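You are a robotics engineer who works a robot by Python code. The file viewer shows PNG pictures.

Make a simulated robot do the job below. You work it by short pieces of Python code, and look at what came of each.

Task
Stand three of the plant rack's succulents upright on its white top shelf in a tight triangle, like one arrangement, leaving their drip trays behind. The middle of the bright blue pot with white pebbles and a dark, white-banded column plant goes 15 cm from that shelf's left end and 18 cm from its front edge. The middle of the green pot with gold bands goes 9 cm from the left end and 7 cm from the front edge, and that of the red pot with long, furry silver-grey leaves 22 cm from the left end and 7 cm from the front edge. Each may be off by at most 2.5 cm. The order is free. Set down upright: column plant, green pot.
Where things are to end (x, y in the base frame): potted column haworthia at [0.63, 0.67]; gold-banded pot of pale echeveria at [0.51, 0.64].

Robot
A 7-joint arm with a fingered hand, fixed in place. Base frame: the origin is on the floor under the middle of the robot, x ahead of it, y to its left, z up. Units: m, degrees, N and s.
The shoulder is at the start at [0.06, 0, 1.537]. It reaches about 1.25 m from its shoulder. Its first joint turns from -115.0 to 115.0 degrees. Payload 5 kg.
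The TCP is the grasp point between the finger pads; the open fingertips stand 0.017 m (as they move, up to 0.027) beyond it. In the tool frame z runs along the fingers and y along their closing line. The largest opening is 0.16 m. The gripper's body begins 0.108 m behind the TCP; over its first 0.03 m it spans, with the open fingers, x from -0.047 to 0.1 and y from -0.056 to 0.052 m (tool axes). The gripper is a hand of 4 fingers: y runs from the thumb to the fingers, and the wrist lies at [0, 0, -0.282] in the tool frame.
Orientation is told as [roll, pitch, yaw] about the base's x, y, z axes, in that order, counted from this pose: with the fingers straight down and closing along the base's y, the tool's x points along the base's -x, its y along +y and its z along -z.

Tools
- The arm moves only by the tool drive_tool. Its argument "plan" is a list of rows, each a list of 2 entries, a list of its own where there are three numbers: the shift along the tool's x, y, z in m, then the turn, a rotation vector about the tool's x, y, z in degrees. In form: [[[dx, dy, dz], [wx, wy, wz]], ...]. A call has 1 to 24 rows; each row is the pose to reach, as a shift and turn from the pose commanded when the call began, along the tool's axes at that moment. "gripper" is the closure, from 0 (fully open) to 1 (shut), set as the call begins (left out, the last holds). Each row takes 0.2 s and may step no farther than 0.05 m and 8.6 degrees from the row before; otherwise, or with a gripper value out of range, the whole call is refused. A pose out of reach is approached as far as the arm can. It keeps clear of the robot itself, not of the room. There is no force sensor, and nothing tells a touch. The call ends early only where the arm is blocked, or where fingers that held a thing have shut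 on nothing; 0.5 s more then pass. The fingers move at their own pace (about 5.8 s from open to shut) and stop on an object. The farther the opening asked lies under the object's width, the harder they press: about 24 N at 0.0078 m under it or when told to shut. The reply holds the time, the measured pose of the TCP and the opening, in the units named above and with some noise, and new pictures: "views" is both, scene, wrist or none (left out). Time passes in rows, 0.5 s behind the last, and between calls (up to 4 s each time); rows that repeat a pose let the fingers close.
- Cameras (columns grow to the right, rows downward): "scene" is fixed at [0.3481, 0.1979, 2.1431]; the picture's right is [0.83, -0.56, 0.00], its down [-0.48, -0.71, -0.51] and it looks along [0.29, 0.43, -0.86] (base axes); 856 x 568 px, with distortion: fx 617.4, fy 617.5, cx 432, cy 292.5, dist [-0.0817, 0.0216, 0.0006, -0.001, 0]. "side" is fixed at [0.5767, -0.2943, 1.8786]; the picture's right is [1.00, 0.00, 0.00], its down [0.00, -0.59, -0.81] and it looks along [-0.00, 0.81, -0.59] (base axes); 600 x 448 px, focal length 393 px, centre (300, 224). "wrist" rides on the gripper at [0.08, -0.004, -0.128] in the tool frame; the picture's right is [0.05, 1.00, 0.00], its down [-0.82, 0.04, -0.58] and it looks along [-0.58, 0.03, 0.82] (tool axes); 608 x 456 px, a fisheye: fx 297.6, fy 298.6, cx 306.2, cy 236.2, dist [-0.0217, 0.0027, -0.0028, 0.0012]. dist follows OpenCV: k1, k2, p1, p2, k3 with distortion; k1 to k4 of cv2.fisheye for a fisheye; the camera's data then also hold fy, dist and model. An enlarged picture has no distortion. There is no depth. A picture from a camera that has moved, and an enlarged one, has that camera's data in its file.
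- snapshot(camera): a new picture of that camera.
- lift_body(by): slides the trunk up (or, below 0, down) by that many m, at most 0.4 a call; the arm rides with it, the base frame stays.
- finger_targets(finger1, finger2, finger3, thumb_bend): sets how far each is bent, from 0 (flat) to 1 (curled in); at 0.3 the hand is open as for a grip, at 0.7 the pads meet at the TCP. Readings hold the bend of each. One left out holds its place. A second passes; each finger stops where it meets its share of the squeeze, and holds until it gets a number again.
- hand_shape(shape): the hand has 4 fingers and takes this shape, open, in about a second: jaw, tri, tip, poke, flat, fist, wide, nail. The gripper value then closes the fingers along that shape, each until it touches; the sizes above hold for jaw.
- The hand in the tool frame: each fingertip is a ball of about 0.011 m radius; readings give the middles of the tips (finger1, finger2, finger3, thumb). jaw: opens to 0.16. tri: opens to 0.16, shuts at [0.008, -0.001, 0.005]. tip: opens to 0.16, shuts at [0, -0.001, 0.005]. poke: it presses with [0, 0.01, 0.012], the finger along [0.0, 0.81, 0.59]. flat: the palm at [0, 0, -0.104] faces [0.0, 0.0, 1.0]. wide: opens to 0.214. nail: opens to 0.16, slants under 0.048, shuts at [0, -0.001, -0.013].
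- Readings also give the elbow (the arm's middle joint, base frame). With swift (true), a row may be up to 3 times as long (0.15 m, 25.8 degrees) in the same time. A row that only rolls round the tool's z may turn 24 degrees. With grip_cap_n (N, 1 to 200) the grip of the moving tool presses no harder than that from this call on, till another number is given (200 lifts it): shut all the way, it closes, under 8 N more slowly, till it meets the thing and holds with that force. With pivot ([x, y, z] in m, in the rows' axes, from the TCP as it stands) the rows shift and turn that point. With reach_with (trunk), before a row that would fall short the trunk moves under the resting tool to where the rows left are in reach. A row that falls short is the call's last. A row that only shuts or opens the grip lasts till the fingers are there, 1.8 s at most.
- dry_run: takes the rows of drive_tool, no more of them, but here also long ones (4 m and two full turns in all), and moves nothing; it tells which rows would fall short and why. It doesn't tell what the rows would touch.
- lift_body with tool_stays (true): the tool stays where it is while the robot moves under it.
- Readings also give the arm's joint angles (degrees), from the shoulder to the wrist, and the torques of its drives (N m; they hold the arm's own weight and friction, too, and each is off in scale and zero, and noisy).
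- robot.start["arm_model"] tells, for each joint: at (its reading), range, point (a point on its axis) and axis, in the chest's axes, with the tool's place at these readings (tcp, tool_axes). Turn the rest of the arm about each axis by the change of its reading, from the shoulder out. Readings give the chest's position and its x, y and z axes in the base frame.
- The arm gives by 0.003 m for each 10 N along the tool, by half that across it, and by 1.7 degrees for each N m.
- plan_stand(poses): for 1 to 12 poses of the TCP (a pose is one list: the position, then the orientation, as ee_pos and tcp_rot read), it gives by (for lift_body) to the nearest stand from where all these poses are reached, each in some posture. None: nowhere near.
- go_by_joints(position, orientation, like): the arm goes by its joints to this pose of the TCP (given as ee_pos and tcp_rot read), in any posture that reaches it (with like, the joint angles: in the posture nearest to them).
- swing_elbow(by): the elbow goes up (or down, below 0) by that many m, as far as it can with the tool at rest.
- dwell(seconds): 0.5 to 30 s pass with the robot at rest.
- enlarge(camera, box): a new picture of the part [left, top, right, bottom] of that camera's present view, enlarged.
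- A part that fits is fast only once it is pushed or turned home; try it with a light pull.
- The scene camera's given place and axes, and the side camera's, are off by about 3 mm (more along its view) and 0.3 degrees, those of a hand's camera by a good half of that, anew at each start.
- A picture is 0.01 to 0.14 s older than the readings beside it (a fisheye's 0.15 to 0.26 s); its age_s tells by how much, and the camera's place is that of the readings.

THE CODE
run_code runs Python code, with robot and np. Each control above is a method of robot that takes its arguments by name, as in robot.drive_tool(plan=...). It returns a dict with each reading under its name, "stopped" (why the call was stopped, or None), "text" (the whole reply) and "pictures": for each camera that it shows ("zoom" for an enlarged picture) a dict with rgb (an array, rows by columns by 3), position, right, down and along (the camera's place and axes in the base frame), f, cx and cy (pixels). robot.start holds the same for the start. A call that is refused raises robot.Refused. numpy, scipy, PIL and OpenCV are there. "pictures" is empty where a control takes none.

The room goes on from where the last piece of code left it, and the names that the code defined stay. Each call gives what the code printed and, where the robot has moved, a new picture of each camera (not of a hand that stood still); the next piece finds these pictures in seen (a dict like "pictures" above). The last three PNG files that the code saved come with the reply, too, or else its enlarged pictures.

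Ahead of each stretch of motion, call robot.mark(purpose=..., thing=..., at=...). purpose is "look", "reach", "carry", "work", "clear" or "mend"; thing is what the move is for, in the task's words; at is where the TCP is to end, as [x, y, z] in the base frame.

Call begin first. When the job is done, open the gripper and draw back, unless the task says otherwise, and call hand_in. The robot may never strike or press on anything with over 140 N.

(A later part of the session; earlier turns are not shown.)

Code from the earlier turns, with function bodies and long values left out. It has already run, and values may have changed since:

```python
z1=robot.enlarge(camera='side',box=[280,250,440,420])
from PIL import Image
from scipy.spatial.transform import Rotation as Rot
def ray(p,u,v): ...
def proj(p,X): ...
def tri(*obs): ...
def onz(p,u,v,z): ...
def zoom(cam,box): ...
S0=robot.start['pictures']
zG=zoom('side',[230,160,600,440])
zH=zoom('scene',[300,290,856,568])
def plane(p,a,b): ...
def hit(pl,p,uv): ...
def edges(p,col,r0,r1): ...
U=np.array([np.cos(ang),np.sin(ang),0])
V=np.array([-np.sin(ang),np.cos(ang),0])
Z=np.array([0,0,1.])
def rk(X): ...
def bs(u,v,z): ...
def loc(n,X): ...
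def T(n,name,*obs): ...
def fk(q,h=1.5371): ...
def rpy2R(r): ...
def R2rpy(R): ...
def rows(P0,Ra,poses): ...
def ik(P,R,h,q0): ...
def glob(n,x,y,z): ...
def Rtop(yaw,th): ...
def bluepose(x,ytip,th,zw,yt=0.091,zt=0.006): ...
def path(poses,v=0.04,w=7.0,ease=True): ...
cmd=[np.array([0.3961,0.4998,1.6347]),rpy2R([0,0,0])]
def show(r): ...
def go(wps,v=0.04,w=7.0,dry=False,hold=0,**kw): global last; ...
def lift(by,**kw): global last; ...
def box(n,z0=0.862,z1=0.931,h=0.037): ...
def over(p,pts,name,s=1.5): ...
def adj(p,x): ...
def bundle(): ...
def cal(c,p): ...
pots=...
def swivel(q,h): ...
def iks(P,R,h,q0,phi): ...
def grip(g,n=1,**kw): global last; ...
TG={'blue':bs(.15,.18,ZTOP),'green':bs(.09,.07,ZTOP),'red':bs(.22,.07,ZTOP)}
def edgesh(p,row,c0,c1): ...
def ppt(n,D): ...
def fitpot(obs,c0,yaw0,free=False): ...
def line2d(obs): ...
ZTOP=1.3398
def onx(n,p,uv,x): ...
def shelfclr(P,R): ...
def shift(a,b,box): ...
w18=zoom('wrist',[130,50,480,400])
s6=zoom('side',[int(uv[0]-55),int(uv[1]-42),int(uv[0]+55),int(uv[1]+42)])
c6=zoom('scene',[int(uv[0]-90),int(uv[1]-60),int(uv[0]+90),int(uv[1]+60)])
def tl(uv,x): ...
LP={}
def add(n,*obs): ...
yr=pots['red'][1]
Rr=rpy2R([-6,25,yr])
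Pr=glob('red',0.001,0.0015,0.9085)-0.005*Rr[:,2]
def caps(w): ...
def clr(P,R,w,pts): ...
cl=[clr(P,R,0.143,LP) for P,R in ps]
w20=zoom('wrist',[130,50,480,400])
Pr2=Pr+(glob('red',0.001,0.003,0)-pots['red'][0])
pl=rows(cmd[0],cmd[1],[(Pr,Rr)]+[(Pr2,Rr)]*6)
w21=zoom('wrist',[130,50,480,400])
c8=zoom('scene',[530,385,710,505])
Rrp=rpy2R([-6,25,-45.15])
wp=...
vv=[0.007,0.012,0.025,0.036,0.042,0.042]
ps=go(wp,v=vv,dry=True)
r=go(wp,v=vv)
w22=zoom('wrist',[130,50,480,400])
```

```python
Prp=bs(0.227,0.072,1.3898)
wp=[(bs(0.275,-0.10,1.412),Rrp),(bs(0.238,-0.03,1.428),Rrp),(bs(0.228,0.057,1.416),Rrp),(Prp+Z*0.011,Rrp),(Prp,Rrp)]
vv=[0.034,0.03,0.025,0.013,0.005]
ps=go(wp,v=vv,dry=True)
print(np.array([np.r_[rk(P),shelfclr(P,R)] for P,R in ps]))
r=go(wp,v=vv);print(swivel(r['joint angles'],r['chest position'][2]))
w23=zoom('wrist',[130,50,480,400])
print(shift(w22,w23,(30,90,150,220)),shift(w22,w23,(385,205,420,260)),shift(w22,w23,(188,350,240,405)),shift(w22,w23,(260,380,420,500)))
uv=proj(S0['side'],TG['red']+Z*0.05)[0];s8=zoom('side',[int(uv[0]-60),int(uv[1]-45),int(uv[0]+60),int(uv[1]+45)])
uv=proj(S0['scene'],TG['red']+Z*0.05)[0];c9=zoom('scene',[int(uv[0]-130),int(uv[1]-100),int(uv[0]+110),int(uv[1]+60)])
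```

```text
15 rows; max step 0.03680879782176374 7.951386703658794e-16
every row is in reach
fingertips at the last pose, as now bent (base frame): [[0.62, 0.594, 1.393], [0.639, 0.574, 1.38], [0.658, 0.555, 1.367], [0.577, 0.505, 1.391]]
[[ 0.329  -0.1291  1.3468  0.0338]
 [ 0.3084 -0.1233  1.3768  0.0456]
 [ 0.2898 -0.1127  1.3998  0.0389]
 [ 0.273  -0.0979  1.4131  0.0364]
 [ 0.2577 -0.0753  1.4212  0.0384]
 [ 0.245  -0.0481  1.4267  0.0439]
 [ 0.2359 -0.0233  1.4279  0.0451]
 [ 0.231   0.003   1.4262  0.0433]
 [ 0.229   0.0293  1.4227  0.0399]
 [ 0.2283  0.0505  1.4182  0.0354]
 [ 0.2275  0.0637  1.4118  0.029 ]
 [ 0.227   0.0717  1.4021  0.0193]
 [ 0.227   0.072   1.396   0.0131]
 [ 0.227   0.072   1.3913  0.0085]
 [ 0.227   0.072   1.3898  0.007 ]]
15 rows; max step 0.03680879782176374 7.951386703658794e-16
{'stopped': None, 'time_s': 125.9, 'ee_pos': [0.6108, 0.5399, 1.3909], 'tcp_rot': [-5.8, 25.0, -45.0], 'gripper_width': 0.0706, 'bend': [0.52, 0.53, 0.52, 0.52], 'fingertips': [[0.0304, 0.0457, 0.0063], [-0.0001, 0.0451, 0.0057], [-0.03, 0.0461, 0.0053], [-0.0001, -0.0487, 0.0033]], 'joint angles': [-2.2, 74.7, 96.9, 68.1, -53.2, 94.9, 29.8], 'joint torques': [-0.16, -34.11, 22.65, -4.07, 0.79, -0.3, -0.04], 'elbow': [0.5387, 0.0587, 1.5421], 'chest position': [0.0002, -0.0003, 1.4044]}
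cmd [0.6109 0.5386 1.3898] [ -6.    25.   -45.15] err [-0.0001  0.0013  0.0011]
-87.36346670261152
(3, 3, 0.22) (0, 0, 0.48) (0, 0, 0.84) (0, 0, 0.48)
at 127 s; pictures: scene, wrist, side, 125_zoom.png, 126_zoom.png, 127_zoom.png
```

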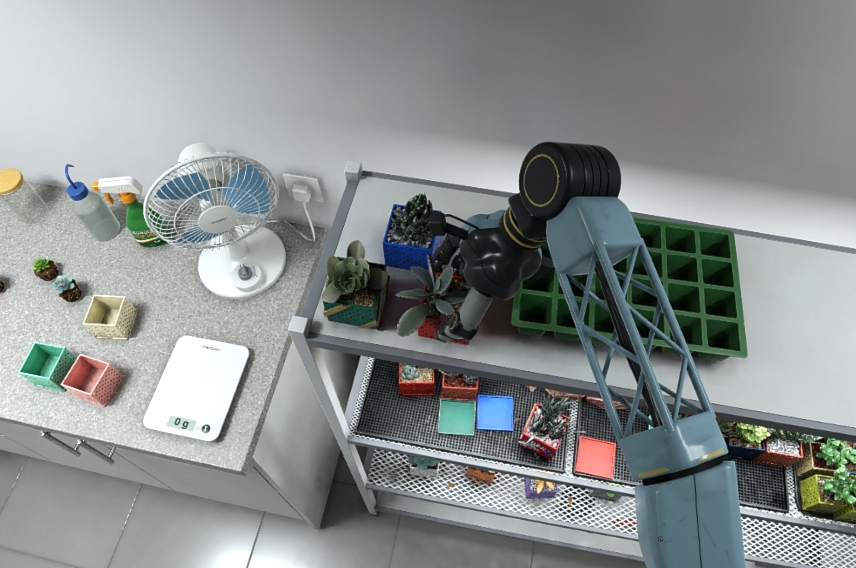

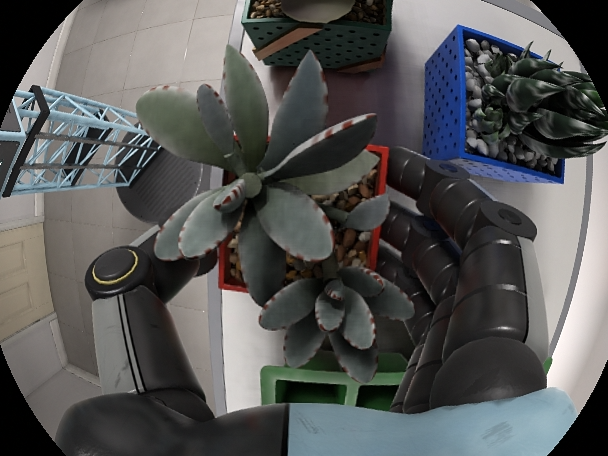

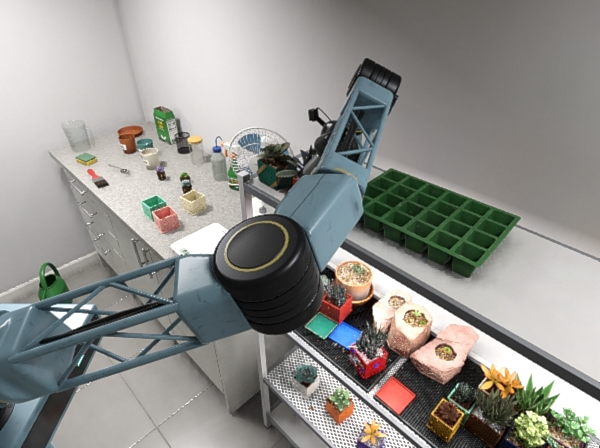

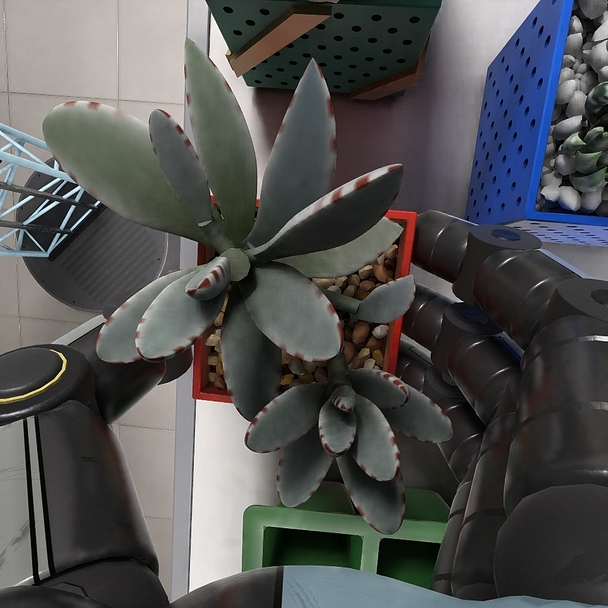

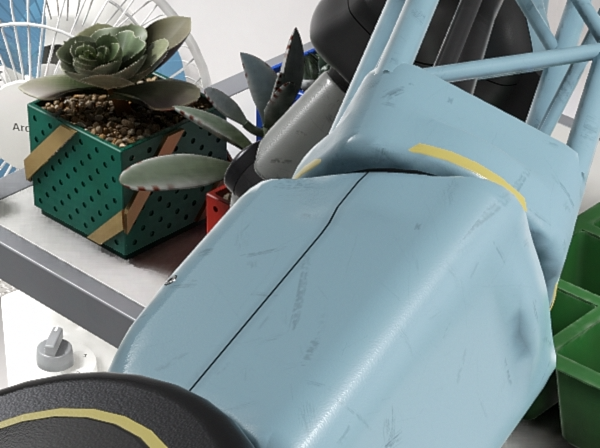

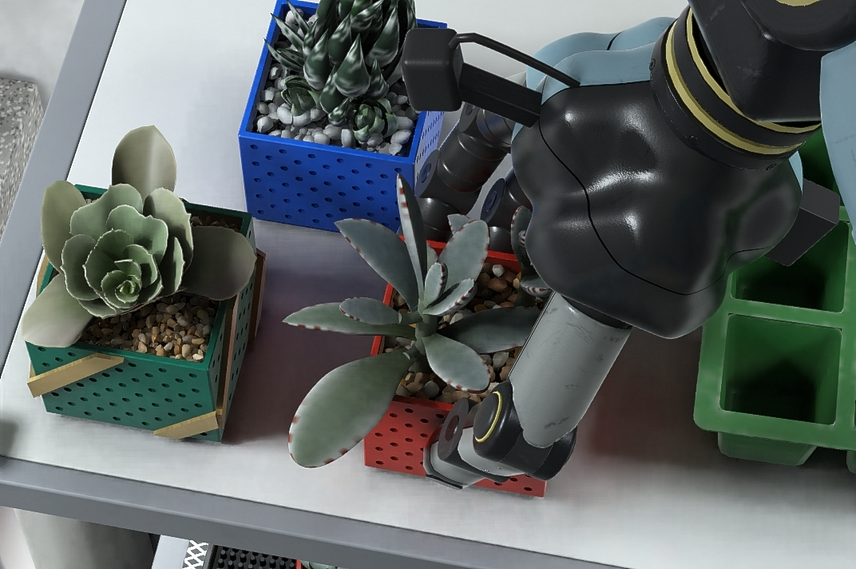

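```python
Rz=Rot.from_euler('z',-45.15-yr,degrees=True).as_matrix()
LP2={n:Prp+Rz@(X-Pr2) for n,X in LP.items() if n[0]!='d' and n!='mint'}
LP2.update({'bc%d'%i:bs(0.186,0.143+0.01*i,1.407) for i in range(4)})
wp=[(Prp-0.06*Rrp[:,2]-V*0.002,Rrp),(Prp-0.125*Rrp[:,2]-V*0.014,rpy2R([3,22,-45.15])),(bs(0.30,-0.02,1.55),rpy2R([8,16,-45.15])),(bs(0.30,-0.14,1.56),rpy2R([8,10,-45.15]))]
vv=[0.014,0.02,0.032,0.036]
ps=go(wp,v=vv,dry=True)
cl=[clr(P,R,min(0.16,0.112+0.0055*i),LP2) for i,(P,R) in enumerate([(Prp,Rrp)]+ps)];print([(float(a),b) for a,b in cl])
assert min(c[0] for c in cl)>0.002
robot.mark(purpose='clear',thing='red pot with furry silver-grey leaves',at=wp[-1][0].round(3).tolist())
r=grip(0.30,n=1)
assert r['gripper_width']>0.105
r=go(wp,v=vv,gripper=0.0)
uv=proj(S0['side'],bs(.15,.11,1.40))[0];s9=zoom('side',[int(uv[0]-70),int(uv[1]-52),int(uv[0]+70),int(uv[1]+52)])
uv=proj(S0['scene'],bs(.15,.12,1.39))[0];c10=zoom('scene',[int(uv[0]-135),int(uv[1]-95),int(uv[0]+135),int(uv[1]+85)])
c11=zoom('scene',[390,350,660,510])
```

```text
16 rows; max step 0.035812410540989 3.516369837364678
every row is in reach
fingertips at the last pose, as now bent (base frame): [[0.524, 0.392, 1.566], [0.544, 0.37, 1.56], [0.565, 0.35, 1.555], [0.477, 0.307, 1.549]]
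[(0.002, 'bc0'), (0.0019, 'bc0'), (0.0031, 'bc0'), (0.0106, 'bc1'), (0.0149, 'front'), (0.0179, 'front'), (0.0265, 'front'), (0.0383, 'front'), (0.0523, 'front'), (0.0697, 'front'), (0.0753, 'pupt'), (0.0842, 'pupt'), (0.0966, 'pupt'), (0.1113, 'pupt'), (0.1189, 'front'), (0.1279, 'front'), (0.135, 'front')]
Traceback (most recent call last):
  File "code43", line 9, in <module>
    assert min(c[0] for c in cl)>0.002
           ^^^^^^^^^^^^^^^^^^^^^^^^^^^
AssertionError
at 131 s; pictures: scene, wrist, side
```

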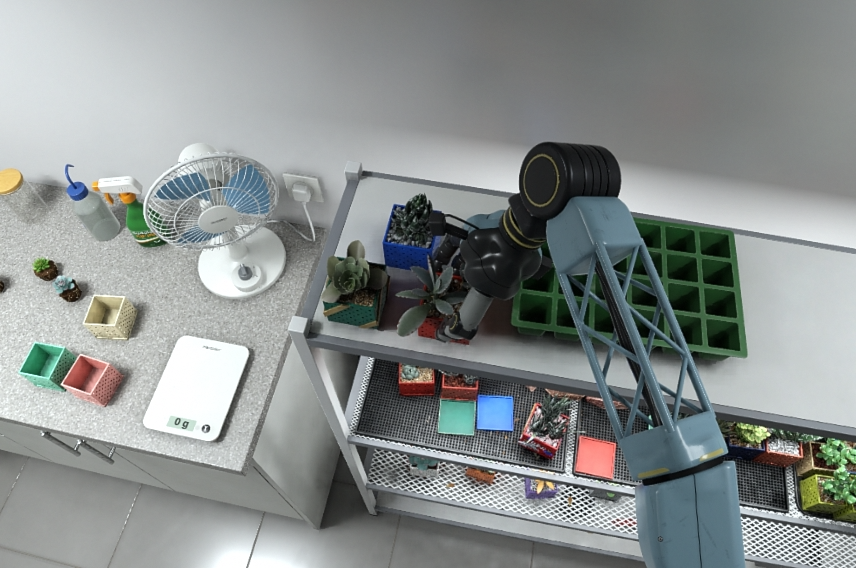

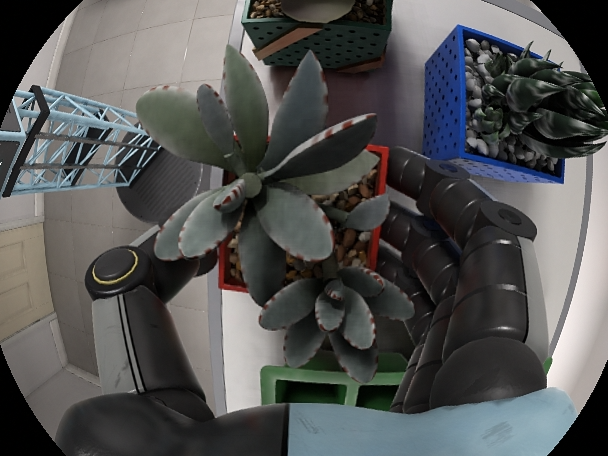

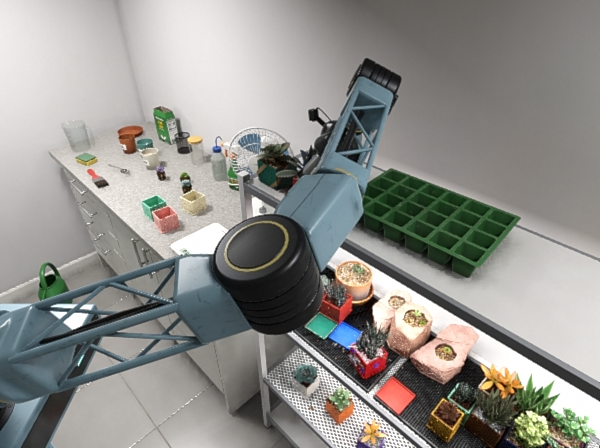

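```python
wp=[(Prp-0.022*Rrp[:,2]+U*0.003,Rrp),(Prp-0.06*Rrp[:,2]-V*0.003+U*0.004,Rrp)]+wp[1:]
vv=[0.01,0.012,0.02,0.032,0.036]
ps=go(wp,v=vv,dry=True)
for lag in (-1,1.5):
    cl=[clr(P,R,np.clip(0.093+0.0055*(i+lag),0.093,0.16),LP2) for i,(P,R) in enumerate([(Prp,Rrp)]+ps)];print([(float(a),b) for a,b in cl[:10]])
    assert min(c[0] for c in cl)>0.003
robot.mark(purpose='clear',thing='red pot with furry silver-grey leaves',at=wp[-1][0].round(3).tolist())
r=grip(0.42,n=1)
assert r['gripper_width']>0.086
r=go(wp,v=vv,gripper=0.0)
uv=proj(S0['side'],bs(.15,.11,1.40))[0];s9=zoom('side',[int(uv[0]-70),int(uv[1]-52),int(uv[0]+70),int(uv[1]+52)])
uv=proj(S0['scene'],bs(.15,.12,1.39))[0];c10=zoom('scene',[int(uv[0]-135),int(uv[1]-95),int(uv[0]+135),int(uv[1]+85)])
c11=zoom('scene',[390,350,660,510])
```

```text
17 rows; max step 0.036326736292307156 3.7391630679016568
every row is in reach
fingertips at the last pose, as now bent (base frame): [[0.524, 0.392, 1.566], [0.544, 0.37, 1.56], [0.565, 0.35, 1.555], [0.477, 0.307, 1.549]]
[(0.0053, 'bc0'), (0.0065, 'bc0'), (0.0073, 'bc0'), (0.0102, 'bc0'), (0.0107, 'front'), (0.0113, 'front'), (0.0133, 'front'), (0.0207, 'pupb'), (0.0324, 'front'), (0.0465, 'front')]
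[(0.0034, 'bc0'), (0.0034, 'bc0'), (0.0044, 'bc0'), (0.0086, 'bc0'), (0.0146, 'front'), (0.0157, 'front'), (0.0182, 'front'), (0.0255, 'front'), (0.0363, 'front'), (0.0498, 'front')]
{'stopped': None, 'time_s': 136.5, 'ee_pos': [0.6107, 0.539, 1.3893], 'tcp_rot': [-6.0, 24.8, -45.2], 'gripper_width': 0.0922, 'bend': [0.47, 0.47, 0.47, 0.47], 'fingertips': [[0.0298, 0.0556, 0.0061], [0.0001, 0.0558, 0.0052], [-0.0301, 0.0558, 0.0052], [0.0006, -0.0586, 0.0036]], 'joint angles': [-2.1, 74.7, 96.8, 68.1, -53.2, 94.9, 29.8], 'joint torques': [-1.07, -33.77, 22.22, -3.6, 0.73, -0.46, 0.01], 'elbow': [0.5407, 0.0587, 1.5427], 'chest position': [-0.0001, -0.0006, 1.4044]}
cmd [0.6109 0.5386 1.3898] [ -6.    25.   -45.15] err [-0.0002  0.0004 -0.0005]
17 rows; max step 0.036326736292307156 3.7391630679016568
{'stopped': None, 'time_s': 140.6, 'ee_pos': [0.5109, 0.3389, 1.5595], 'tcp_rot': [8.5, 9.8, -45.3], 'gripper_width': 0.1597, 'bend': [0.3, 0.3, 0.3, 0.3], 'fingertips': [[0.03, 0.0916, 0.007], [-0.0003, 0.0902, 0.0064], [-0.0295, 0.091, 0.006], [0.0, -0.0931, 0.0033]], 'joint angles': [27.7, 57.7, 115.6, 99.8, -50.4, 92.8, 41.2], 'joint torques': [-1.4, -21.34, 19.02, -10.33, 0.12, -0.77, -0.05], 'elbow': [0.4447, -0.1592, 1.6831], 'chest position': [-0.0001, 0.0007, 1.4026]}
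cmd [0.5121 0.3374 1.56  ] [  8.    10.   -45.15] err [-0.0012  0.0015 -0.0005]
at 141 s; pictures: scene, wrist, side, 134_zoom.png, 135_zoom.png, 136_zoom.png
```

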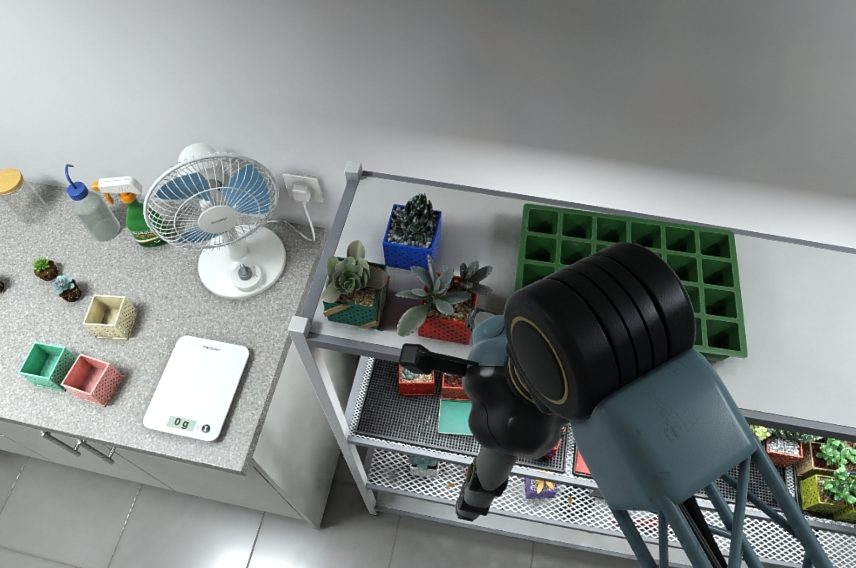

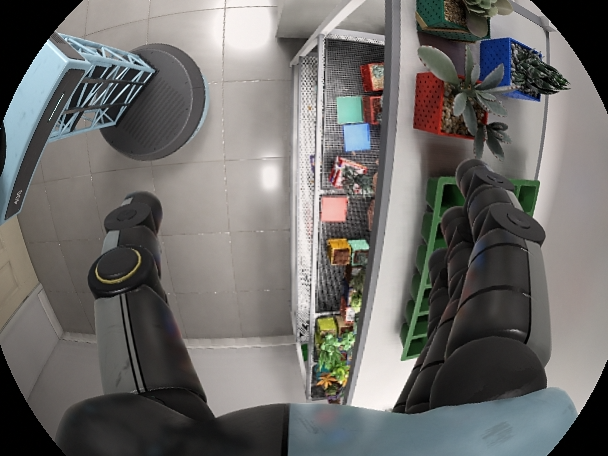

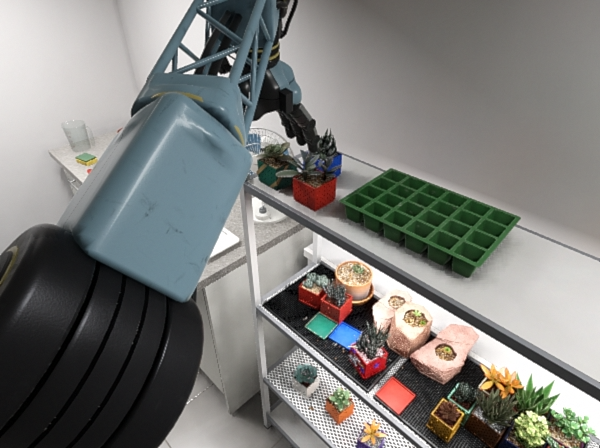

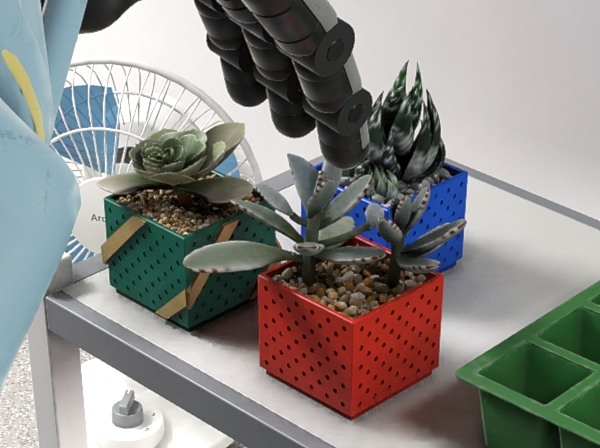

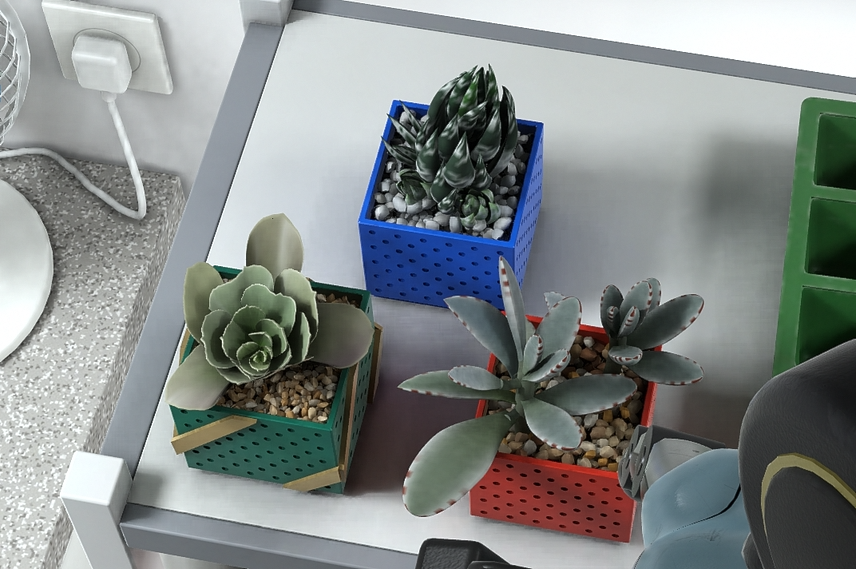

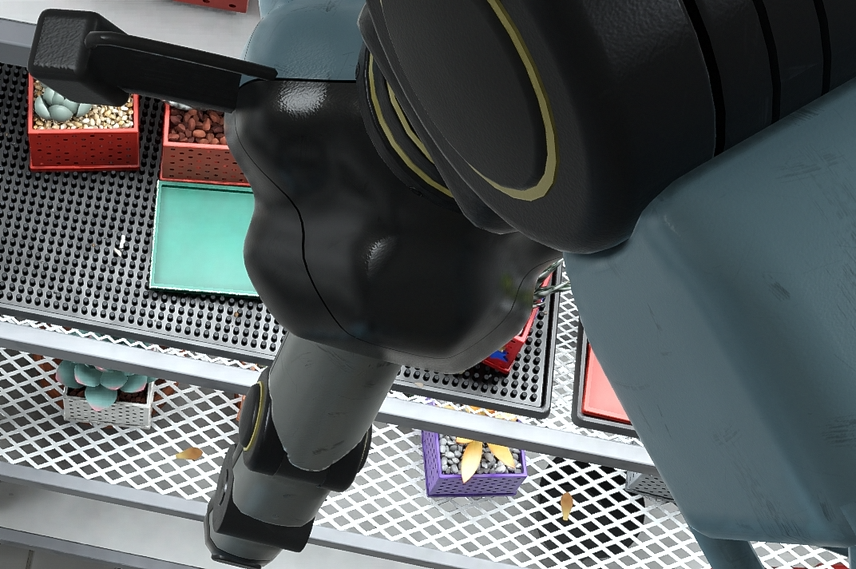

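```python
a_,b_=cal('side',s9),cal('scene',c10)
print('left outer edge',[rk(onz(b_,*uv,ZTOP)) for uv in [(249,28),(103,448)]],'front',[rk(onz(b_,*uv,ZTOP)) for uv in [(122,523),(380,568)]])
for n,sa,sb in [('blue',[('BRt',468,171),('BRb',462,257)],[('FLt',358,222),('FRt',514,247),('BRt',544,122),('BLt',393,100)]),
 ('green',[('FLt',104,196),('FRt',185,237),('FRf',190,332)],[('FRt',333,431),('BRt',370,291),('FLb',187,466),('FRb',343,493)]),
 ('red',[('FLt',258,275),('FRt',354,321),('BRt',444,277),('FRf',351,420)],[('FLb',471,515),('FRb',630,543)])]:
    print(n);fitpot([(m,a_,u,v) for m,u,v in sa]+[(m,b_,u,v) for m,u,v in sb],TG[n]+Z*.068,-45)
e1=zoom('side',[280,250,440,420]);e2=zoom('side',[230,160,600,440])
Image.fromarray(np.vstack([np.hstack([z1['pictures']['zoom']['rgb'],e1['rgb']]),np.hstack([zG['rgb'],e2['rgb']])])).save('a.png')
```

```text
left outer edge [array([0.0097, 0.2999, 1.3398]), array([0.0097, 0.0361, 1.3398])] front [array([ 0.0302, -0.0001,  1.3398]), array([0.1527, 0.0008, 1.3398])]
blue
rim centre [0.6307 0.6656 1.411 ] rack [0.1509 0.1756 1.411 ] rpy [ -0.1212  -0.1825 -44.9136] dims [0.037  0.037  0.0624 0.0345 0.0677] res 1.4
green
rim centre [0.5111 0.6299 1.4116] rack [0.0919 0.0656 1.4116] rpy [  1.4313   0.7834 -44.7777] dims [0.0369 0.037  0.0624 0.0345 0.0677] res 1.5
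red
rim centre [0.6075 0.5389 1.4076] rack [0.2244 0.0698 1.4076] rpy [ -0.6893  -1.2334 -45.5182] dims [0.0371 0.037  0.0624 0.0344 0.0676] res 2.1
at 146 s; pictures: a.png
```

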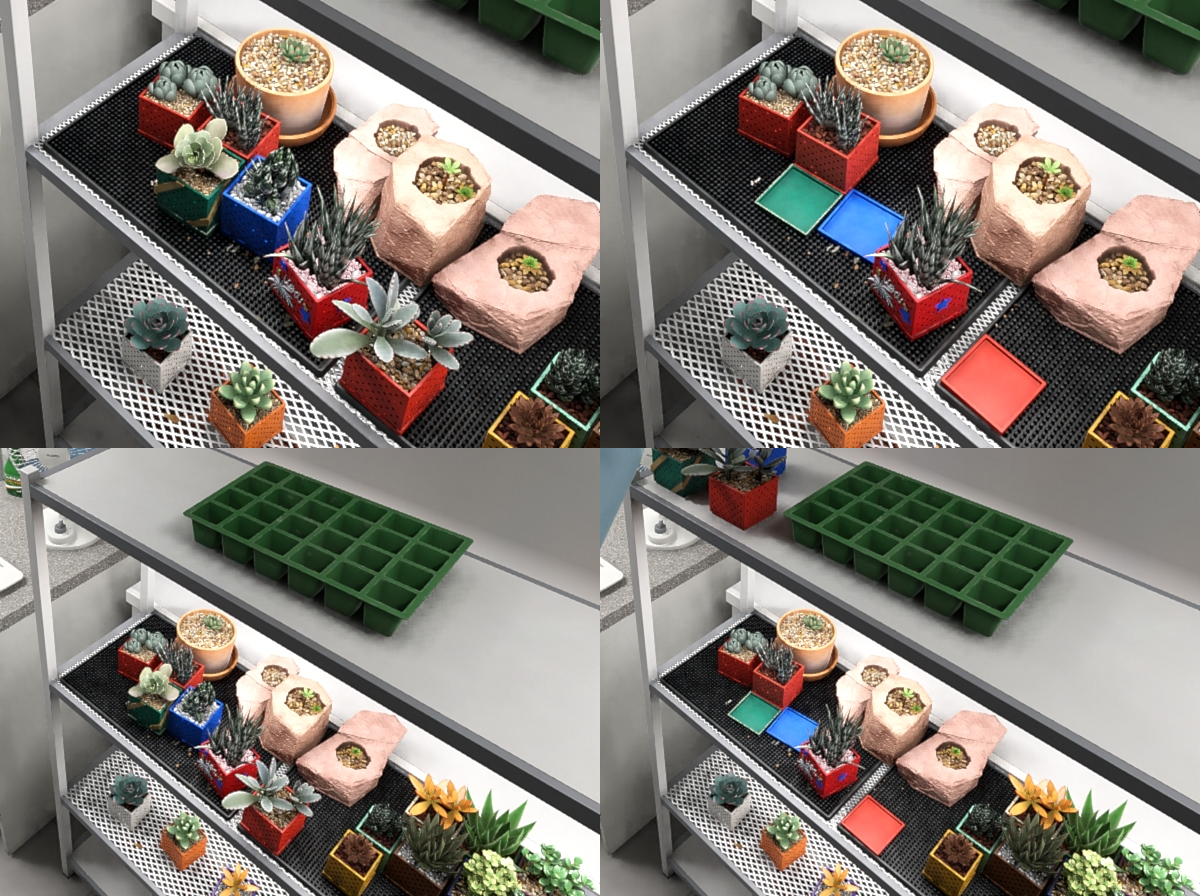

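Request:
hand_in()

```text
Handed in.
```

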